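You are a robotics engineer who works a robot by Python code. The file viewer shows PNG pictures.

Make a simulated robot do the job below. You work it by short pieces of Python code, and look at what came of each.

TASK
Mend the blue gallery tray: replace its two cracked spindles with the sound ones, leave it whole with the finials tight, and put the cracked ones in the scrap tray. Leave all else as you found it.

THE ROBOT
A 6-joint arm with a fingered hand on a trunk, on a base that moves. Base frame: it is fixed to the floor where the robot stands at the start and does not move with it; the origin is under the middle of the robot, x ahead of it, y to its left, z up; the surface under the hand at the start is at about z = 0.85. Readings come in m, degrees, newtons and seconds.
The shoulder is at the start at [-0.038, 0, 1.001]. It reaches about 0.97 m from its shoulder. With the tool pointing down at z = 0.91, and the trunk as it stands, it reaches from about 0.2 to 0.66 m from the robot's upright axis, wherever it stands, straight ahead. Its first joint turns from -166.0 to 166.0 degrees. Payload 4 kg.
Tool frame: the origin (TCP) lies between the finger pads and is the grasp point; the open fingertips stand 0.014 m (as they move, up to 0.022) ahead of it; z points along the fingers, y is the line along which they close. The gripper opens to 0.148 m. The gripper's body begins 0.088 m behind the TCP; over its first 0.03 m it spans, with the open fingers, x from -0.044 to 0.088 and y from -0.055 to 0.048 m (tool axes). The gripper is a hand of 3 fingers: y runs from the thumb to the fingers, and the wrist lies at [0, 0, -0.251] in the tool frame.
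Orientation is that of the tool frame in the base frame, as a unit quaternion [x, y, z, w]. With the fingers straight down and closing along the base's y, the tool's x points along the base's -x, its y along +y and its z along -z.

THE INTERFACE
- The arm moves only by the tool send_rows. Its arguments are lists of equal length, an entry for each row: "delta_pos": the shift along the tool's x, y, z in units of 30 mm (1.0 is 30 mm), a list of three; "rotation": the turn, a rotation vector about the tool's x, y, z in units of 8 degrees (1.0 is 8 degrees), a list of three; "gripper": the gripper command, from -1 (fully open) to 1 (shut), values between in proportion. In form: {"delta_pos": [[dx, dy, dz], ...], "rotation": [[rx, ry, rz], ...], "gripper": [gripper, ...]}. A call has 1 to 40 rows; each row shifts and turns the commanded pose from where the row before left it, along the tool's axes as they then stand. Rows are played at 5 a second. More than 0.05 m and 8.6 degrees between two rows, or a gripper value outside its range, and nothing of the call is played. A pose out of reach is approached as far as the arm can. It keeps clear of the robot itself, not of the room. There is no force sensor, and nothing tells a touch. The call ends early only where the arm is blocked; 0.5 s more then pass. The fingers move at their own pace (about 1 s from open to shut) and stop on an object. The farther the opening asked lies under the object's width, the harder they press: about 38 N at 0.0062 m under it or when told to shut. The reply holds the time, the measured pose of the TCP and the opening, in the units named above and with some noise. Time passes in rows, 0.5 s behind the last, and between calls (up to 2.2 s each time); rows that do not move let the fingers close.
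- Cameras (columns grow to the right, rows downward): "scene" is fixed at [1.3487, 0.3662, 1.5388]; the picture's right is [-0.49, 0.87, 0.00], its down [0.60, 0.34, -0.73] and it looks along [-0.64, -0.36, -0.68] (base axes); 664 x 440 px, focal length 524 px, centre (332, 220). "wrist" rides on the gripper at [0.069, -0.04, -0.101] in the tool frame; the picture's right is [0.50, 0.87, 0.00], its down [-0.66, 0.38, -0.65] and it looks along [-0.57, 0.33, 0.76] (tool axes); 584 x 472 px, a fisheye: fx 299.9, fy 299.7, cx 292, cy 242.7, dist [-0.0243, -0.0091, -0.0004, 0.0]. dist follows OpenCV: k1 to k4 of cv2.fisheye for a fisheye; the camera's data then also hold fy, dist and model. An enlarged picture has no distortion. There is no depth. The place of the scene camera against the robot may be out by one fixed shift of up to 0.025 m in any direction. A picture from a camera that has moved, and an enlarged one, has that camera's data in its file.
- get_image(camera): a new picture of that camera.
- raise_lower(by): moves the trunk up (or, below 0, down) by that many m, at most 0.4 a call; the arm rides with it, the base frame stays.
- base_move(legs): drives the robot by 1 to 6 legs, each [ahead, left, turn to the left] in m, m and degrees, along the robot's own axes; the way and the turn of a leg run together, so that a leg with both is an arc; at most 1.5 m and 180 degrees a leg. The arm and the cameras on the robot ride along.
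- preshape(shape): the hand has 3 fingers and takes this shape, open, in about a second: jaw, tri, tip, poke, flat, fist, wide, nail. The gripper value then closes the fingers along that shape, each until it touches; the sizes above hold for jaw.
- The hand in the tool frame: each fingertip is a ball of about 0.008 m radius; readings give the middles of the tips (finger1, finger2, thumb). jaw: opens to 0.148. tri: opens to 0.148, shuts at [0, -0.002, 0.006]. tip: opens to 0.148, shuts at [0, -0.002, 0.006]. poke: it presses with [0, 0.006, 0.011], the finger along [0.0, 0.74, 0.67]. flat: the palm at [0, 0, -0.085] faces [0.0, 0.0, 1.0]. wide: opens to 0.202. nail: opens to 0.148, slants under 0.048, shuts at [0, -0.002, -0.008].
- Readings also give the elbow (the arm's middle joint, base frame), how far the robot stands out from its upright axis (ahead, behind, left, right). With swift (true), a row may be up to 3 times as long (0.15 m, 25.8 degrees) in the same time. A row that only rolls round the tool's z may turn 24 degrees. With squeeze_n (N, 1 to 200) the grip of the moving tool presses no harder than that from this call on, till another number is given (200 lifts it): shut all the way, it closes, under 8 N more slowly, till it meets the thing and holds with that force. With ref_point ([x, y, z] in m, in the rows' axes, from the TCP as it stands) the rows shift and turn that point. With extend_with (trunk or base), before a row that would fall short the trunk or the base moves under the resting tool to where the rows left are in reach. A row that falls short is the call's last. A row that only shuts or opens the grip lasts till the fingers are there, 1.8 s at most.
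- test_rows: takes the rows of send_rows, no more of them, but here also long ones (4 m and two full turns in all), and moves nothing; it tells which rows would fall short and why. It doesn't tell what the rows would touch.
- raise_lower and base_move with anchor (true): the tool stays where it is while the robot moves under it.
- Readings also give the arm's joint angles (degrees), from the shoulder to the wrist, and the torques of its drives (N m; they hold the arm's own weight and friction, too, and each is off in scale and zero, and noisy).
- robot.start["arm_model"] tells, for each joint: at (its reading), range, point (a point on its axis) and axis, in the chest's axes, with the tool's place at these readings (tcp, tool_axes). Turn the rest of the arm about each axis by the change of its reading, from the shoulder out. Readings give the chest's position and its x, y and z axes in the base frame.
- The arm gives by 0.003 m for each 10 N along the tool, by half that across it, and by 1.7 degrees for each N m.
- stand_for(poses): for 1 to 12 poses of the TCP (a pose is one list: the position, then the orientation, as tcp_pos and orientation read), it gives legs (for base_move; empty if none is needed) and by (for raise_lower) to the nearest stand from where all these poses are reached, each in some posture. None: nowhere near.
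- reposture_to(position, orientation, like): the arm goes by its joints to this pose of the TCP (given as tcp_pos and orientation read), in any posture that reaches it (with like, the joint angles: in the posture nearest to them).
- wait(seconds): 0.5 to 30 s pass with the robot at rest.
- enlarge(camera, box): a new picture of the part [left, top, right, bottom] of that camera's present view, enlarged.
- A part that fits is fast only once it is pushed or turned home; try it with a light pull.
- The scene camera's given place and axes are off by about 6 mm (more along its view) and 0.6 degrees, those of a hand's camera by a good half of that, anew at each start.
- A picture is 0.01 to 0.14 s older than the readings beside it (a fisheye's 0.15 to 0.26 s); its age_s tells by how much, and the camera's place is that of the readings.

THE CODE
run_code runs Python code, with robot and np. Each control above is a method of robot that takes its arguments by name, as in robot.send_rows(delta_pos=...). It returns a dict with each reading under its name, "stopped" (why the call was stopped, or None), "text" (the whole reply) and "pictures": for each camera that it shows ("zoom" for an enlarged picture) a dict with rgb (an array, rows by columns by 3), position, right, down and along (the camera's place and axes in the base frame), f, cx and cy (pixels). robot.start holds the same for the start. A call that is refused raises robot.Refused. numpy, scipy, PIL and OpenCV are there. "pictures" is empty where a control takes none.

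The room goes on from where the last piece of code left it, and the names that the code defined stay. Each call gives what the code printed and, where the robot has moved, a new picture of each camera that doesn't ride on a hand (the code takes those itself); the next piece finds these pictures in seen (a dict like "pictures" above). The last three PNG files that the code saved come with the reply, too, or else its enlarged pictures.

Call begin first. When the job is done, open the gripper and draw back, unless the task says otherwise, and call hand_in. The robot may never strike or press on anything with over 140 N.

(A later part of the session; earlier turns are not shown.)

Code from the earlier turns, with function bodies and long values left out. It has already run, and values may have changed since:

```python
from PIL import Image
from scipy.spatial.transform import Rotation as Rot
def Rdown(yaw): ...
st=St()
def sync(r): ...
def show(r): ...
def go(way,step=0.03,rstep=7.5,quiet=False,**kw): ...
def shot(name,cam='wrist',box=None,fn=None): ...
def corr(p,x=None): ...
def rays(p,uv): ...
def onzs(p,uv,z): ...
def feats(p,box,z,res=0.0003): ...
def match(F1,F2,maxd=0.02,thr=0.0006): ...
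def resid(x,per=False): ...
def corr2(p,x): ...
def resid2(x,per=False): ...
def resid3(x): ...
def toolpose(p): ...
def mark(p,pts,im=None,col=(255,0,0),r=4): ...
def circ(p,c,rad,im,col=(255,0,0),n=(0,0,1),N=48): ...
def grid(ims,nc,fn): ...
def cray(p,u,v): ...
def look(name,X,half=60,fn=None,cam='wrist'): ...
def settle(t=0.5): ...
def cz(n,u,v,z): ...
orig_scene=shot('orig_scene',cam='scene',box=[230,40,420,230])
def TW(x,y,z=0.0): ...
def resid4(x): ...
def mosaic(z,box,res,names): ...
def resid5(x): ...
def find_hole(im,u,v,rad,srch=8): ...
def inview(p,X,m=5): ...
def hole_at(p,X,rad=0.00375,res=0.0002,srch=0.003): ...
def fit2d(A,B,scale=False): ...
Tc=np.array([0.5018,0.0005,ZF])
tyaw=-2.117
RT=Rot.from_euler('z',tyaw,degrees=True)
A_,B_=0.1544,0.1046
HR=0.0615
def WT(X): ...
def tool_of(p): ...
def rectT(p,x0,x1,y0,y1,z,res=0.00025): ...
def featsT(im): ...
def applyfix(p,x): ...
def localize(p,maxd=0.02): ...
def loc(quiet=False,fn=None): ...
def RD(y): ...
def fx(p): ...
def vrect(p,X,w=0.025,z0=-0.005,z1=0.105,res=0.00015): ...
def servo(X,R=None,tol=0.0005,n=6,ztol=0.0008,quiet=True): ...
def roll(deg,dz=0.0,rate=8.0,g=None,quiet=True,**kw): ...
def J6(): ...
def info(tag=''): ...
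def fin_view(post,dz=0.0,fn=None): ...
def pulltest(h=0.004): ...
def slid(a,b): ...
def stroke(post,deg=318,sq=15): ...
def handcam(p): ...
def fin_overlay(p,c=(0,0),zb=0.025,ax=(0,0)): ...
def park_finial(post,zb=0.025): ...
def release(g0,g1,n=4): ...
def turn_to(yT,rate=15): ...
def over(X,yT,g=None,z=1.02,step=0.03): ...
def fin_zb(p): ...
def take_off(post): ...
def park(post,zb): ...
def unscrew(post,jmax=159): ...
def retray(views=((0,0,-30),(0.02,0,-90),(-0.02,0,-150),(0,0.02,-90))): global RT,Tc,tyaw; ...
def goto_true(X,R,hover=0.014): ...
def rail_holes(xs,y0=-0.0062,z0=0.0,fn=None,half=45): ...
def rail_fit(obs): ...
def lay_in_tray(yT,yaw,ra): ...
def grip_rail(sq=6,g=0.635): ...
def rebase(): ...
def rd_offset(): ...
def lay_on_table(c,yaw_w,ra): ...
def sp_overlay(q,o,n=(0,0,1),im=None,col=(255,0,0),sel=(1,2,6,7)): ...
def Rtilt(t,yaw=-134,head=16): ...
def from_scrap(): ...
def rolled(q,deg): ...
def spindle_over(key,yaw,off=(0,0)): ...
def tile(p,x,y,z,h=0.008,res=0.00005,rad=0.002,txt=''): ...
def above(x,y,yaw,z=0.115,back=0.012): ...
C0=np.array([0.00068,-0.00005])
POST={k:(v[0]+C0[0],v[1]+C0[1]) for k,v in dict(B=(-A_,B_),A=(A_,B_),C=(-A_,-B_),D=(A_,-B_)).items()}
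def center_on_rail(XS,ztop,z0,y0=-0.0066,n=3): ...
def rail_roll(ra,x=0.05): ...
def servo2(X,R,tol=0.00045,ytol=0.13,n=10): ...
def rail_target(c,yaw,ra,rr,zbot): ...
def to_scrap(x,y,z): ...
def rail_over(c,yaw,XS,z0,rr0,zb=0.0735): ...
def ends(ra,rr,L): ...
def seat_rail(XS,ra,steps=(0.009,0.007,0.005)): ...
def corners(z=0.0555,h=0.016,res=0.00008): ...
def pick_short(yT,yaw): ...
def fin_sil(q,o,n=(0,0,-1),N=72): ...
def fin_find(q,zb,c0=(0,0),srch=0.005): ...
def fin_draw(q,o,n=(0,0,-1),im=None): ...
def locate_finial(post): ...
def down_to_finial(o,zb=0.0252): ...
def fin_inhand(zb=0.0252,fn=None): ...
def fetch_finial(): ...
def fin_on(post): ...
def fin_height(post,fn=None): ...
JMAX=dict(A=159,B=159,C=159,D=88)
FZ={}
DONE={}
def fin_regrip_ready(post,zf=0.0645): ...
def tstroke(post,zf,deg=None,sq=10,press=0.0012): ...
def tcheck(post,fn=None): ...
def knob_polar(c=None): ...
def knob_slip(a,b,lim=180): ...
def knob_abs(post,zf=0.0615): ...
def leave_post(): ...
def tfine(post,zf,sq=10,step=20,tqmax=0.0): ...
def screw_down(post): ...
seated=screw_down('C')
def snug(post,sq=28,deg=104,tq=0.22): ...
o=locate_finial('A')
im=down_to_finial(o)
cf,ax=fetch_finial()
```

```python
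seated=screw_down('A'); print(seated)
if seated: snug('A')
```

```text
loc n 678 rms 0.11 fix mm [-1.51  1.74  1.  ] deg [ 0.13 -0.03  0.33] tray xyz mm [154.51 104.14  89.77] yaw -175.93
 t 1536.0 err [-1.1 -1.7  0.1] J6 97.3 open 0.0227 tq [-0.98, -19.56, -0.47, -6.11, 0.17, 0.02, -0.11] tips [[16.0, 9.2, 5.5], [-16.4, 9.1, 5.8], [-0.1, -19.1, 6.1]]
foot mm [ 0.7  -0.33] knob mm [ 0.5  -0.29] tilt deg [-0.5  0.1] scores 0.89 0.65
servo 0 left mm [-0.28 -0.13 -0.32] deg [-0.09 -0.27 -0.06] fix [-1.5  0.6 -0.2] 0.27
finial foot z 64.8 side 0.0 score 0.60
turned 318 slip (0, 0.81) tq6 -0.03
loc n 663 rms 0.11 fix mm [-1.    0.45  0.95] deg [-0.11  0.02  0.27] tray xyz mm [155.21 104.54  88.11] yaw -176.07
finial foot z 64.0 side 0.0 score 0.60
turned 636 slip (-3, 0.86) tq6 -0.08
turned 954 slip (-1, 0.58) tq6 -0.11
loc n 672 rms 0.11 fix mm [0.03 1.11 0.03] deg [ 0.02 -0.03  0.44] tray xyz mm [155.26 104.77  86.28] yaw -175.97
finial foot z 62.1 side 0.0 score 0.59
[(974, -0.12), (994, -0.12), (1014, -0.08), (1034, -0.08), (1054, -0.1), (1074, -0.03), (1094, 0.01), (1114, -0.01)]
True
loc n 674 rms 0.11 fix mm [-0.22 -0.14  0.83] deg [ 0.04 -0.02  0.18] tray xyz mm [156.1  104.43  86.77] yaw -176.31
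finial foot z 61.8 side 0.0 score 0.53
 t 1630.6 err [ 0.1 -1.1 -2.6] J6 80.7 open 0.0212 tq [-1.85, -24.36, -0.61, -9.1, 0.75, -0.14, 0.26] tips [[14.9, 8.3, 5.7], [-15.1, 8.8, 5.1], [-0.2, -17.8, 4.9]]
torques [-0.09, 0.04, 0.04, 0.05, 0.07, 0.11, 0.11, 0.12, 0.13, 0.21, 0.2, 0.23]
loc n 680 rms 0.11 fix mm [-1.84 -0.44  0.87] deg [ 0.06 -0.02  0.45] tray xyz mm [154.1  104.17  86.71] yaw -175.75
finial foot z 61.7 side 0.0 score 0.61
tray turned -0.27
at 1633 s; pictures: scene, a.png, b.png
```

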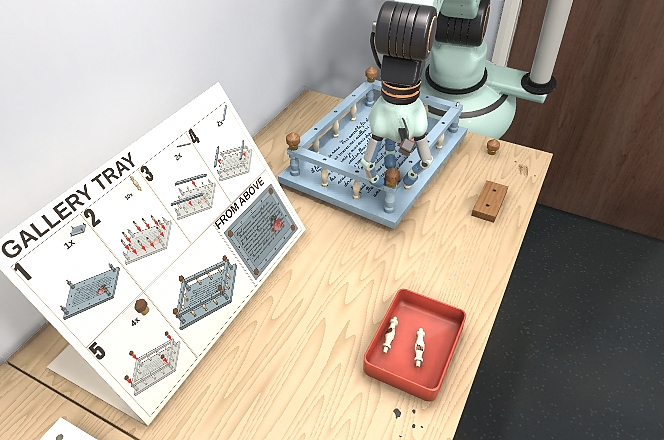

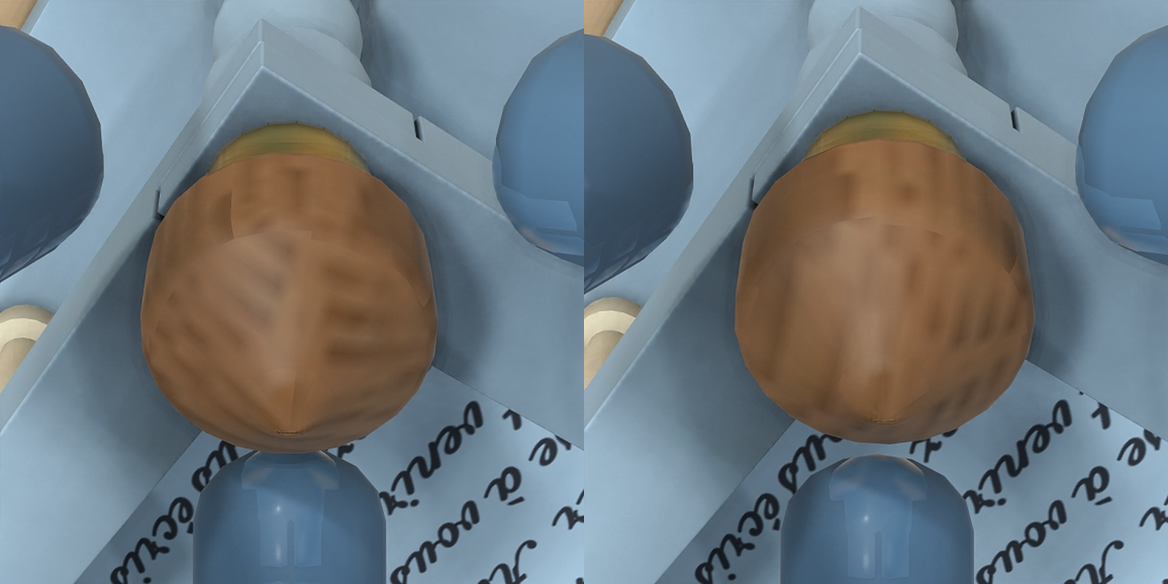

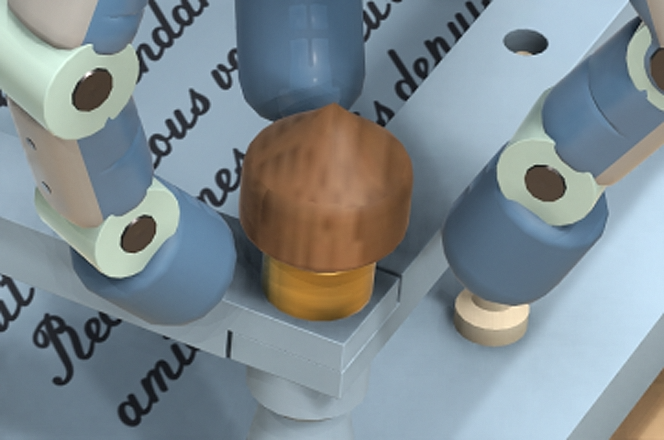

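```python
leave_post()
o=locate_finial('B'); im=down_to_finial(o); Image.fromarray(im).save('c.png')
cf,ax=fetch_finial()
if np.hypot(*cf)<0.0025 and np.abs(ax).max()<0.08: fin_on('B')
```

```text
loc n 882 rms 0.09 fix mm [-1.31 -0.34  0.4 ] deg [-0.    0.01  0.55] tray xyz mm [ -3.23   0.06 140.93] yaw -90.05
finial [ 0.7732  0.7992 64.5876] [0.2191 0.2191] zb by reading 0.06290000000000007 0.9394192099571228 0.7944686412811279
off mm [ 0.4239  0.4041 25.2   ] 0.8796774744987488
 t 1656.9 err [0.4 0.6 0.1] J6 -61.9 open 0.0252 tq [-1.2, -10.31, -0.93, -5.21, 0.04, -0.09, -0.19] tips [[15.5, 8.8, 4.8], [-16.4, 10.1, 5.7], [0.4, -19.4, 5.7]]
loc n 734 rms 0.09 fix mm [-2.56 -1.42  0.71] deg [0.   0.01 0.56] tray xyz mm [ -0.67  19.15 140.43] yaw 17.61
foot mm [-0.9  -0.85] knob mm [-1.24 -1.18] tilt deg [-0.8 -0.8] scores 0.86 0.74
loc n 539 rms 0.09 fix mm [-2.4  -2.2   0.93] deg [0.06 0.   0.48] tray xyz mm [-154.4   104.41  129.93] yaw -64.94
foot mm [-0.67 -1.22] knob mm [-1.13 -1.23] tilt deg [-1.1 -0. ] scores 0.84 0.45
servo 2 left mm [-0.12  0.1  -0.1 ] deg [-0.1   0.06 -0.08] fix [-2.5 -2.   0.7] 0.63
foot mm [-0.5  -1.13] knob mm [-0.77 -1.13] tilt deg [-0.6 -0. ] scores 0.83 0.46
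loc n 617 rms 0.09 fix mm [-2.16 -1.75 -0.12] deg [ 0.   -0.03  0.47] tray xyz mm [-153.16  105.43   92.67] yaw -64.94
foot mm [-0.49 -1.09] knob mm [-0.84 -1.15] tilt deg [-0.8 -0.1] scores 0.78 0.53
at 1675 s; pictures: scene, c.png, a.png, b.png
```

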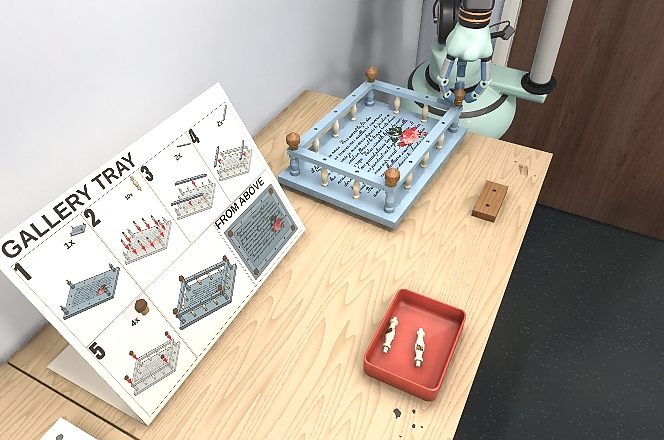

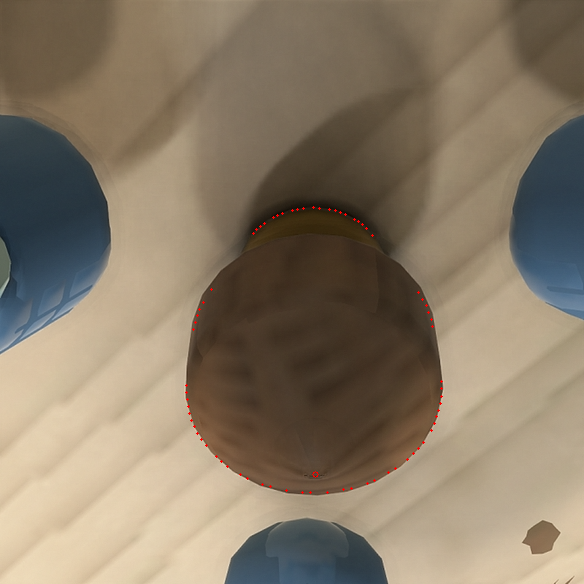

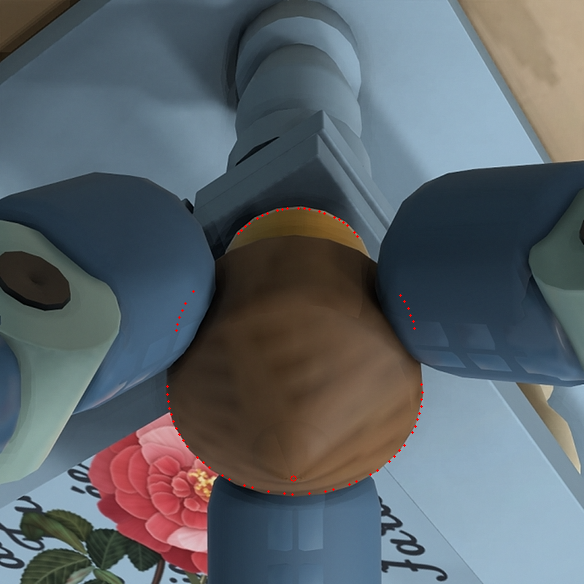

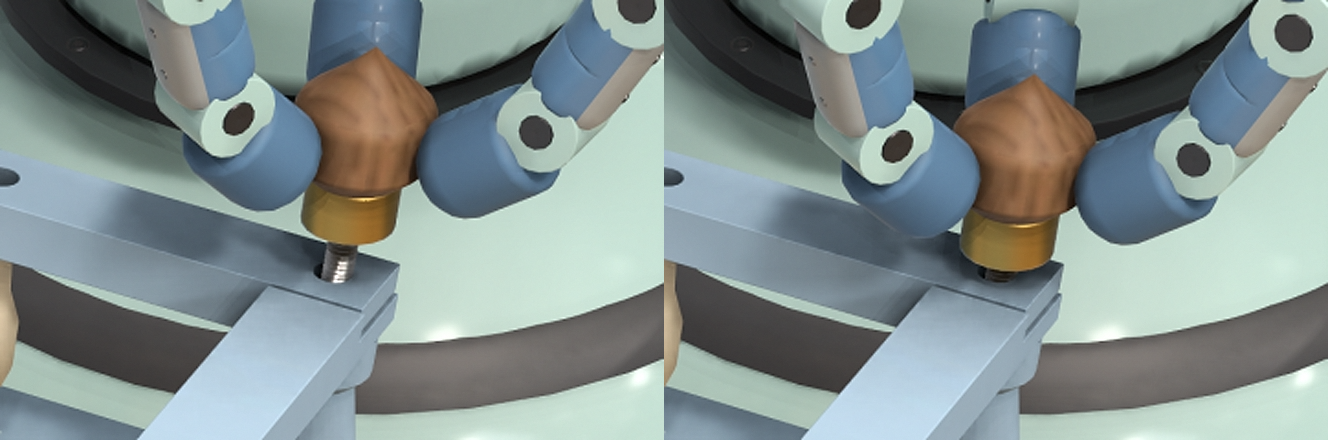

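```python
seated=screw_down('B'); print(seated)
if seated: snug('B')
```

```text
loc n 629 rms 0.09 fix mm [-0.91 -2.51  0.41] deg [-0.01 -0.01  0.5 ] tray xyz mm [-152.99  105.65   89.54] yaw -64.95
 t 1676.6 err [0.5 3.2 0.9] J6 2.2 open 0.0257 tq [-0.2, -5.66, -0.55, -5.44, 0.07, 0.0, -0.15] tips [[15.9, 7.5, 4.5], [-16.5, 8.4, 4.6], [-0.1, -20.7, 5.2]]
foot mm [-0.82 -0.96] knob mm [-1.08 -0.8 ] tilt deg [-0.6  0.4] scores 0.75 0.58
servo 1 left mm [0.42 0.03 0.13] deg [-0.08  0.06 -0.04] fix [-1.7 -2.8  0.6] 0.47
finial foot z 64.9 side 0.0 score 0.74
turned 318 slip (1, 0.68) tq6 -0.09
loc n 628 rms 0.09 fix mm [-0.9  -1.84 -0.06] deg [-0.03 -0.09  0.51] tray xyz mm [-154.26  104.63   88.73] yaw -64.95
finial foot z 64.0 side 0.0 score 0.80
turned 636 slip (16, 0.42) tq6 -0.14
turned 954 slip (2, 0.69) tq6 -0.09
loc n 651 rms 0.10 fix mm [-1.25 -2.5   0.49] deg [ 0.1  -0.02  0.54] tray xyz mm [-153.71  105.08   86.93] yaw -65.03
finial foot z 62.2 side 0.2 score 0.74
[(974, -0.1), (994, -0.09), (1014, -0.15), (1034, -0.07), (1054, -0.13), (1074, -0.09), (1094, -0.07), (1114, 0.02), (1134, 0.1)]
True
loc n 642 rms 0.10 fix mm [-0.92 -1.13  0.85] deg [0.05 0.03 0.45] tray xyz mm [-153.93  104.58   87.8 ] yaw -65.06
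finial foot z 61.7 side 0.0 score 0.77
 t 1767.5 err [1.7 2.1 0.7] J6 -30.9 open 0.0236 tq [-0.3, -7.25, -0.44, -6.04, 0.42, 0.77, 0.26] tips [[15.6, 9.0, 4.2], [-13.4, 9.5, 5.1], [-0.5, -18.4, 4.7]]
torques [-0.14, -0.01, 0.06, 0.15, 0.14, 0.16, 0.17, 0.18, 0.18, 0.27]
loc n 653 rms 0.09 fix mm [-0.77 -1.26  1.07] deg [0.01 0.06 0.42] tray xyz mm [-153.5   104.5    87.19] yaw -65.19
finial foot z 61.7 side 0.0 score 0.79
tray turned 0.03
at 1771 s; pictures: scene, a.png, b.png
```

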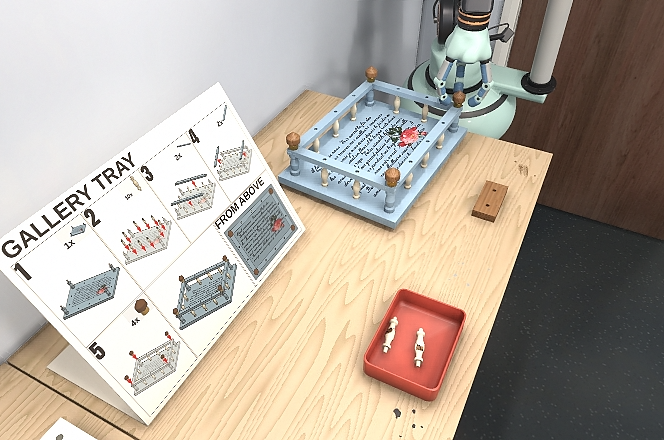

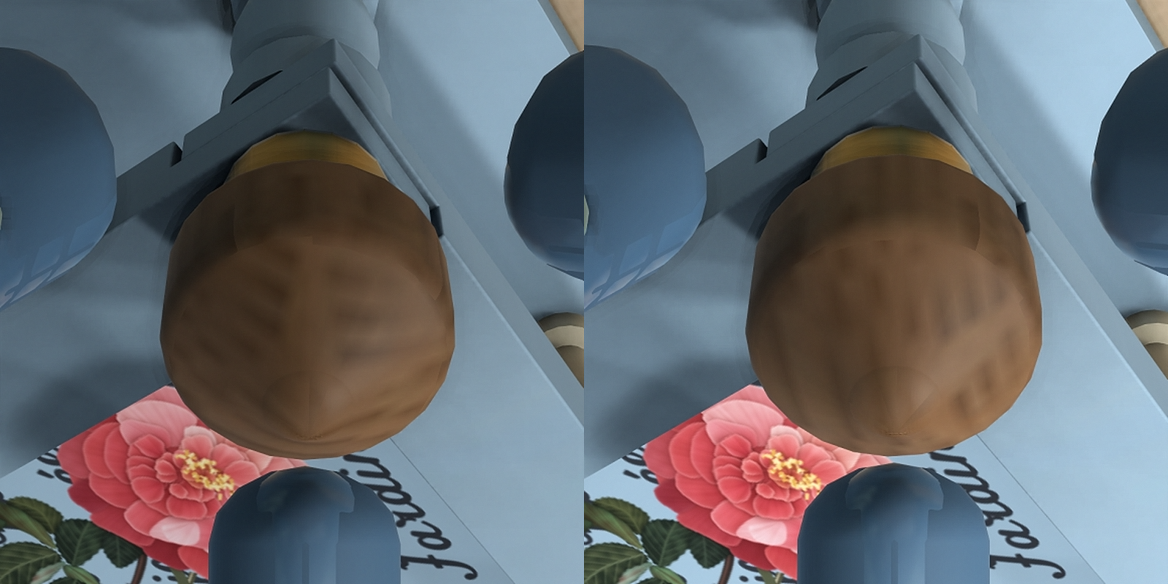

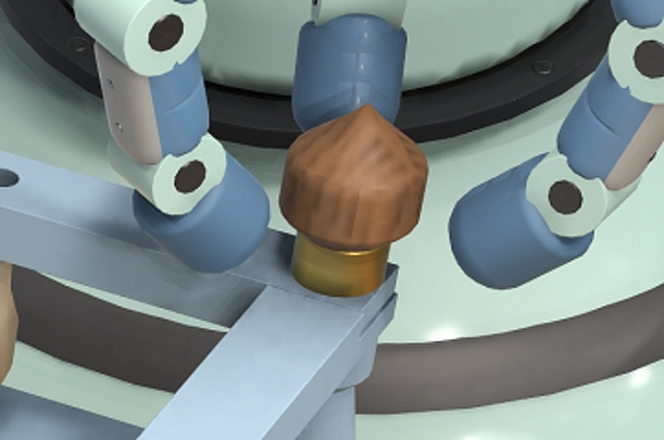

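```python
leave_post()
def track(prior=None):
    "update the tray pose from one look"
    global Tc,tyaw,RT
    if prior is not None: Tc=Tc+np.r_[prior[:2],0]
    for i in range(2):
        if loc(quiet=True) is None: raise RuntimeError('lost the tray')
        c=st.fix[:3]+np.cross(st.fix[3:],Tc-st.tp); Tc=Tc-np.r_[c[:2],0]; tyaw-=np.degrees(st.fix[5]); RT=Rot.from_euler('z',tyaw,degrees=True)
        if np.linalg.norm(c[:2])<0.003: break
    print('tray at',Tc[:2].round(4),'yaw %.2f'%tyaw,'open',st.last['opening'],'tq',st.last['joint torques'][:2])
GOAL=np.array([0.5511,-0.1201]); GYAW=2.3
track(); sync(st.last); st.R=RD(-90)
X=TW(-A_+C0[0]+0.0060,0,HR-0.0015)
over(X,-90,0.25,z=1.02); goto_true(X,RD(-90)); servo(X,RD(-90),tol=0.0008)
go([(None,None,g) for g in (0.45,0.52,0.60)],squeeze_n=15,quiet=True); settle(1.0); info()
for k in range(4):
    d=np.array([0.0125,-0.008,0]); go([(st.p+d,Rot.from_euler('z',1.2,degrees=True)*st.R,None,0.003)],quiet=True); settle(); track(d*0.8)
    if tyaw>GYAW+1: break
shot('x',fn='a.png')
```

```text
loc n 848 rms 0.09 fix mm [-1.18  0.37 -1.34] deg [0.02 0.   0.41] tray xyz mm [ -0.75   1.24 141.04] yaw -89.89
tray at [0.4989 0.0005] yaw -2.42 open 0.0499 tq [-0.5, -12.26]
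loc n 624 rms 0.10 fix mm [ 2.24 -1.55  0.07] deg [ 0.03 -0.01  0.19] tray xyz mm [-146.2    -2.89  142.19] yaw -89.80
servo 1 left mm [ 0.66  0.15 -0.32] deg [0.13 0.   0.09] fix [ 0.7 -1.9  0.4] 0.01
 t 1784.9 err [-0.6 -1.5  1.4] J6 1.9 open 0.0304 tq [-0.26, -6.13, -0.9, -4.38, 0.21, 0.76, -0.12] tips [[10.0, 9.3, 1.9], [-10.1, 9.6, 2.0], [0.0, -21.5, 4.3]]
tray at [0.5011 0.0015] yaw -2.37 open 0.0279 tq [-0.09, -7.47]
tray at [ 0.5153 -0.0016] yaw -1.52 open 0.0288 tq [0.38, -7.88]
tray at [ 0.5288 -0.0043] yaw -0.37 open 0.0286 tq [0.15, -8.35]
tray at [ 0.5419 -0.0075] yaw 0.74 open 0.0299 tq [-0.25, -9.72]
at 1793 s; pictures: scene, a.png
```

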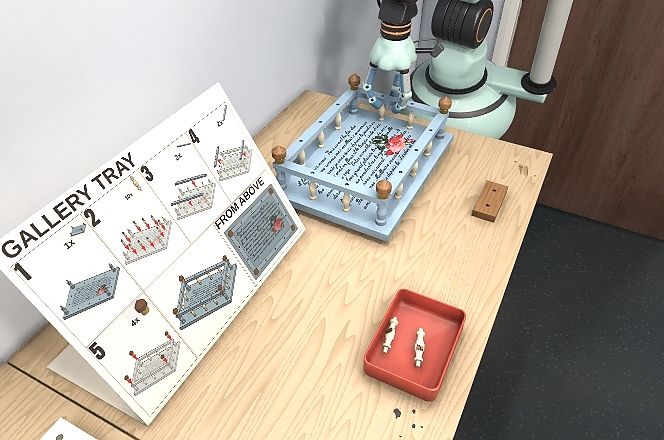

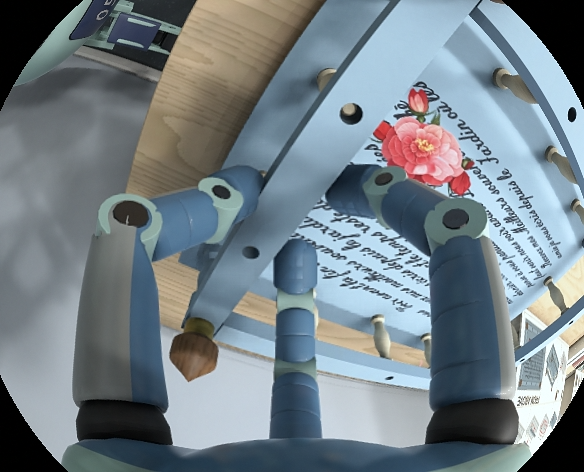

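```python
d=np.array([0.008,-0.008,0]); go([(st.p+d,Rot.from_euler('z',1.0,degrees=True)*st.R,None,0.003)],quiet=True); settle(); track(d*0.7)
release(0.52,0.25,3); settle()
go([(st.p+[0,0,0.02],None,None,0.005),([st.p[0],st.p[1],1.02],None,None,0.02)],quiet=True); settle(); track()
X=TW(C0[0],B_-0.0058,HR-0.0015)
over(X,-180,0.25,z=1.02); goto_true(X,RD(-180)); servo(X,RD(-180),tol=0.0008)
go([(None,None,g) for g in (0.45,0.52,0.60)],squeeze_n=12,quiet=True); settle(1.0); info(); track()
def push_step(dy):
    ey=GYAW-tyaw; ex=GOAL[0]-Tc[0]
    dx=float(np.clip(-0.0025*ey+0.2*ex,-0.005,0.005)); d=np.array([dx,dy,0])
    go([(st.p+d,Rdown(-180+tyaw+np.clip(ey,-1.5,1.5)),None,0.003)],quiet=True); settle(); track(d)
for k in range(4): push_step(-0.017)
shot('x',fn='a.png')
```

```text
tray at [ 0.548  -0.0096] yaw 1.67 open 0.029 tq [-0.3, -10.11]
tray at [ 0.5491 -0.0077] yaw 1.80 open 0.0553 tq [0.37, -7.95]
loc n 1039 rms 0.10 fix mm [0.51 0.72 0.58] deg [-0.02 -0.02  0.07] tray xyz mm [  0.15  98.49 141.59] yaw -179.86
servo 0 left mm [ 0.57 -0.   -0.21] deg [ 0.16 -0.02 -0.15] fix [0.6 1.2 1.3] 0.08
 t 1809.3 err [-1.2 -2.   0.2] J6 99.1 open 0.0291 tq [-0.73, -15.58, -0.41, -6.26, 0.32, -0.15, -0.19] tips [[13.8, 9.3, 3.3], [-13.6, 9.4, 4.4], [0.0, -22.0, 4.8]]
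tray at [ 0.5482 -0.009 ] yaw 1.72 open 0.0291 tq [-0.73, -15.58]
tray at [ 0.5485 -0.023 ] yaw 2.04 open 0.0295 tq [1.43, -16.19]
tray at [ 0.5484 -0.0397] yaw 2.23 open 0.0303 tq [1.95, -15.68]
tray at [ 0.5492 -0.056 ] yaw 2.46 open 0.0288 tq [2.19, -15.49]
tray at [ 0.5499 -0.0724] yaw 2.35 open 0.0295 tq [2.75, -15.5]
at 1818 s; pictures: scene, a.png
```

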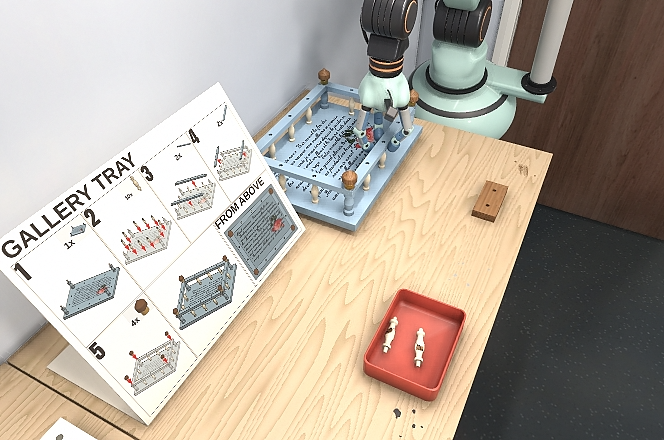

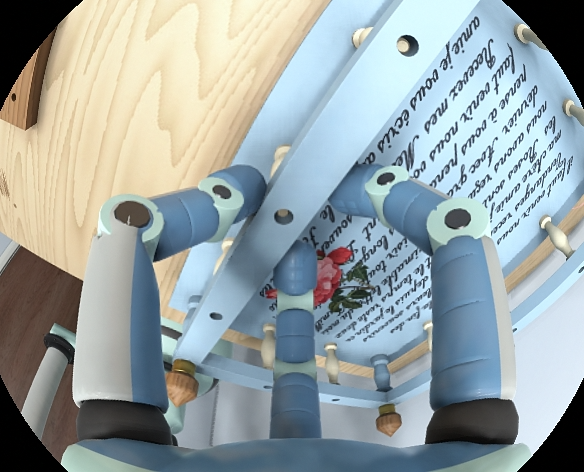

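```python
for k in range(4):
    rem=GOAL[1]-Tc[1]
    if rem>-0.002: break
    push_step(max(rem,-0.017))
release(0.52,0.2,3); settle()
go([(st.p+[0,0,0.02],None,None,0.005),([st.p[0],st.p[1],1.03],None,None,0.02)],quiet=True); settle(); track()
go([([0.45,0.15,1.12],Rdown(-120),-1)],quiet=True); settle()
now=shot('now',cam='scene',box=[230,40,420,230]); grid([orig_scene['rgb'],now['rgb']],2,'a.png')
```

```text
tray at [ 0.5508 -0.0896] yaw 2.68 open 0.0297 tq [2.37, -15.42]
tray at [ 0.5519 -0.1043] yaw 2.63 open 0.0287 tq [2.43, -15.72]
tray at [ 0.5515 -0.1213] yaw 2.70 open 0.0293 tq [2.27, -15.58]
tray at [ 0.5535 -0.1221] yaw 2.57 open 0.0584 tq [0.47, -14.75]
at 1831 s; pictures: scene, a.png
```

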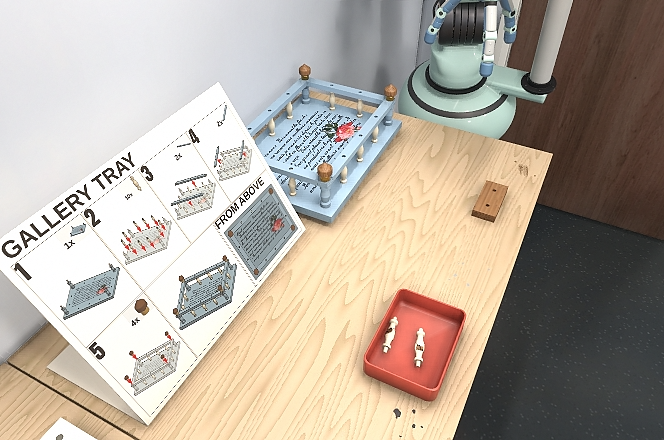

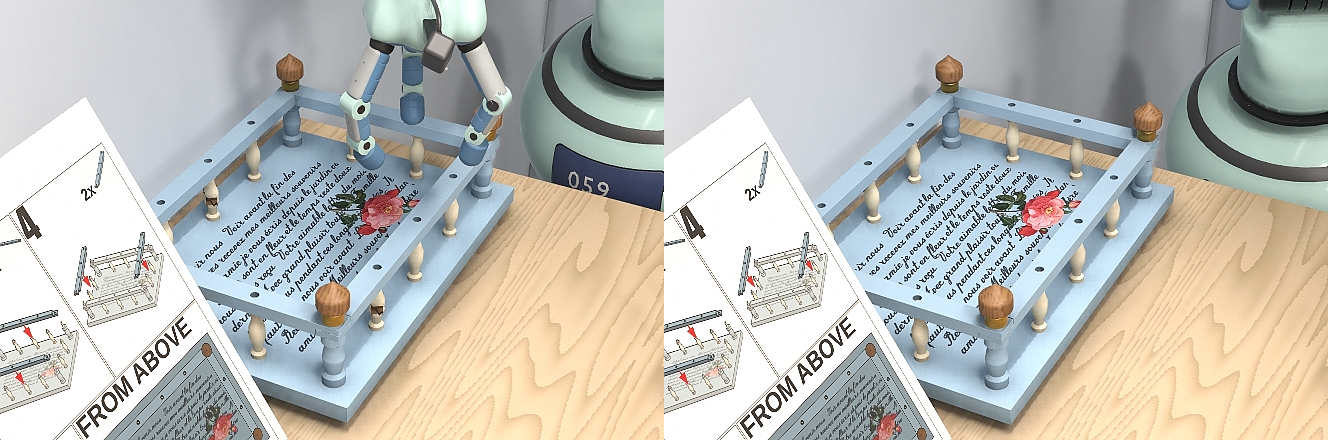

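```python
tiles=[];sp=[]
for yaw,posts,sps in ((-25,('A','D'),[(A_,B_/3),(A_,-B_/3)]),(-120,(),[(-A_/2,-B_),(0,-B_),(A_/2,-B_)]),(-205,('B','C'),[(-A_,B_/3),(-A_,-B_/3)]),(55,(),[(-A_/2,B_),(0,B_),(A_/2,B_)])):
    over(TW(0,0.01),yaw,-1,z=1.03); settle(); loc()
    for k in posts:
        X=TW(*POST[k],0.06); tiles.append(vrect(fx(look('x',X,half=45)),X,w=0.021,z0=0.04,z1=0.105,res=0.00014))
    for x,y in sps:
        X=TW(x+C0[0],y,0.025); sp.append(vrect(fx(look('x',X,half=45)),X,w=0.012,z0=-0.01,z1=0.07,res=0.0002))
grid(tiles,4,'a.png'); grid(sp,10,'b.png')
go([([st.p[0],st.p[1],1.10],None,None,0.02),([0.47,0.2,1.10],None,None)],quiet=True); turn_to(0-tyaw); settle(); show(st.last)
shot('s',cam='scene',box=[330,280,510,410],fn='c.png')
```

```text
loc n 890 rms 0.09 fix mm [-0.01 -0.06  0.34] deg [-0.    0.1  -0.12] tray xyz mm [ -0.12  11.03 150.44] yaw -25.12
loc n 1082 rms 0.10 fix mm [-0.16 -0.04 -0.84] deg [ 0.01  0.01 -0.08] tray xyz mm [ -0.36  11.27 150.51] yaw -119.98
loc n 1116 rms 0.09 fix mm [-0.83  0.48 -0.61] deg [ 0.03 -0.01 -0.02] tray xyz mm [  0.05  10.99 151.16] yaw 154.83
loc n 971 rms 0.10 fix mm [0.62 0.48 1.26] deg [ 0.01  0.01 -0.02] tray xyz mm [  0.15  11.1  150.66] yaw 54.73
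t 1851.8 tcp [0.4688, 0.2008, 1.0994] err mm [-1.2  0.8 -0.6] rot err [ 0.23  0.11 -0.  ] open 0.1466 J [-28.9, 1.0, 0.0, 86.8, -5.3, 82.2, -60.8] stopped None
at 1852 s; pictures: scene, a.png, b.png, c.png
```

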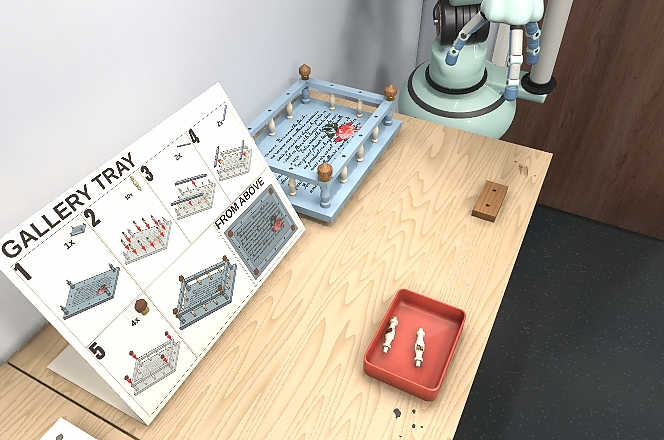

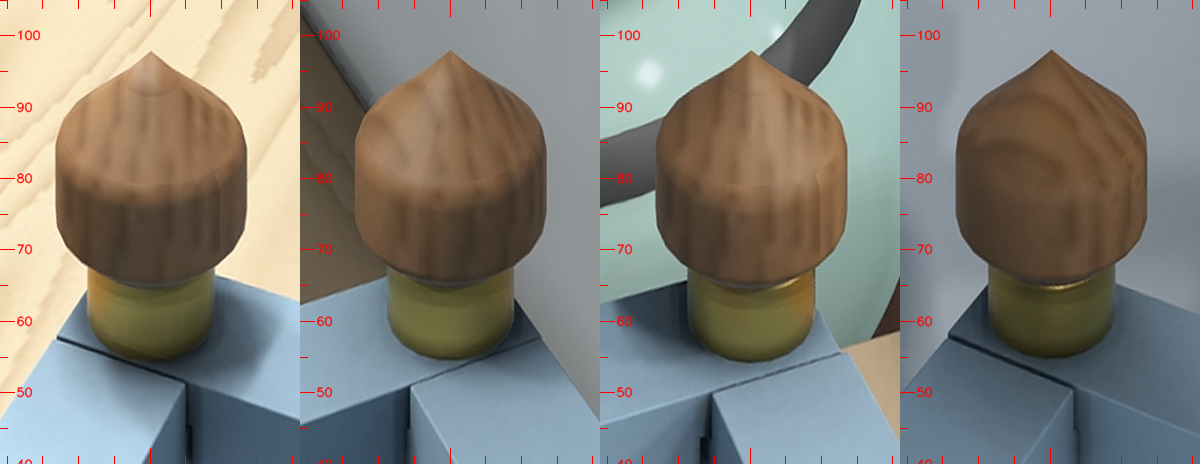

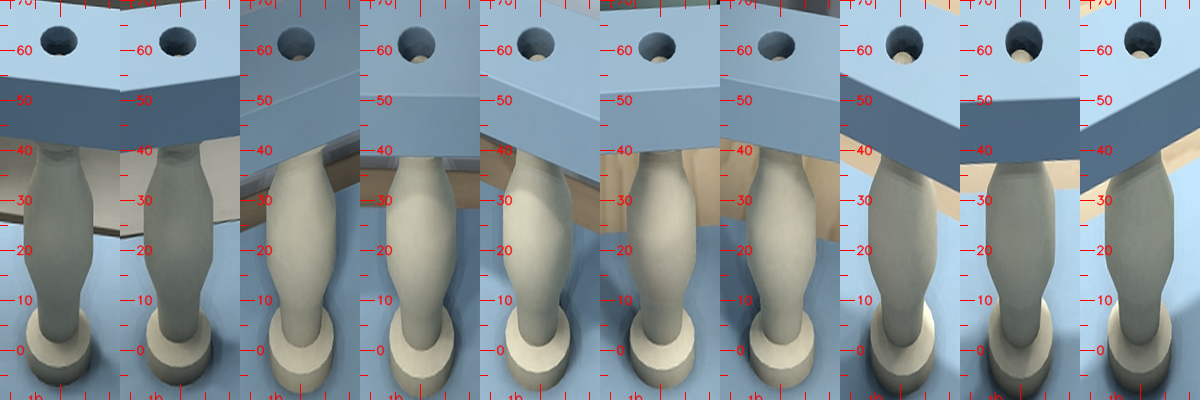

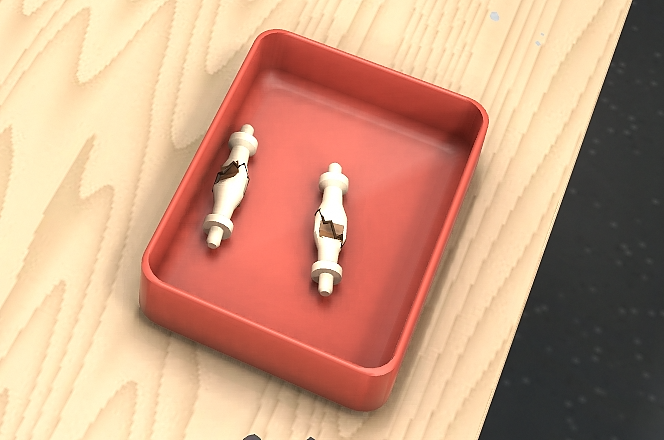

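Request:
hand_in()

```text
Handed in.
```

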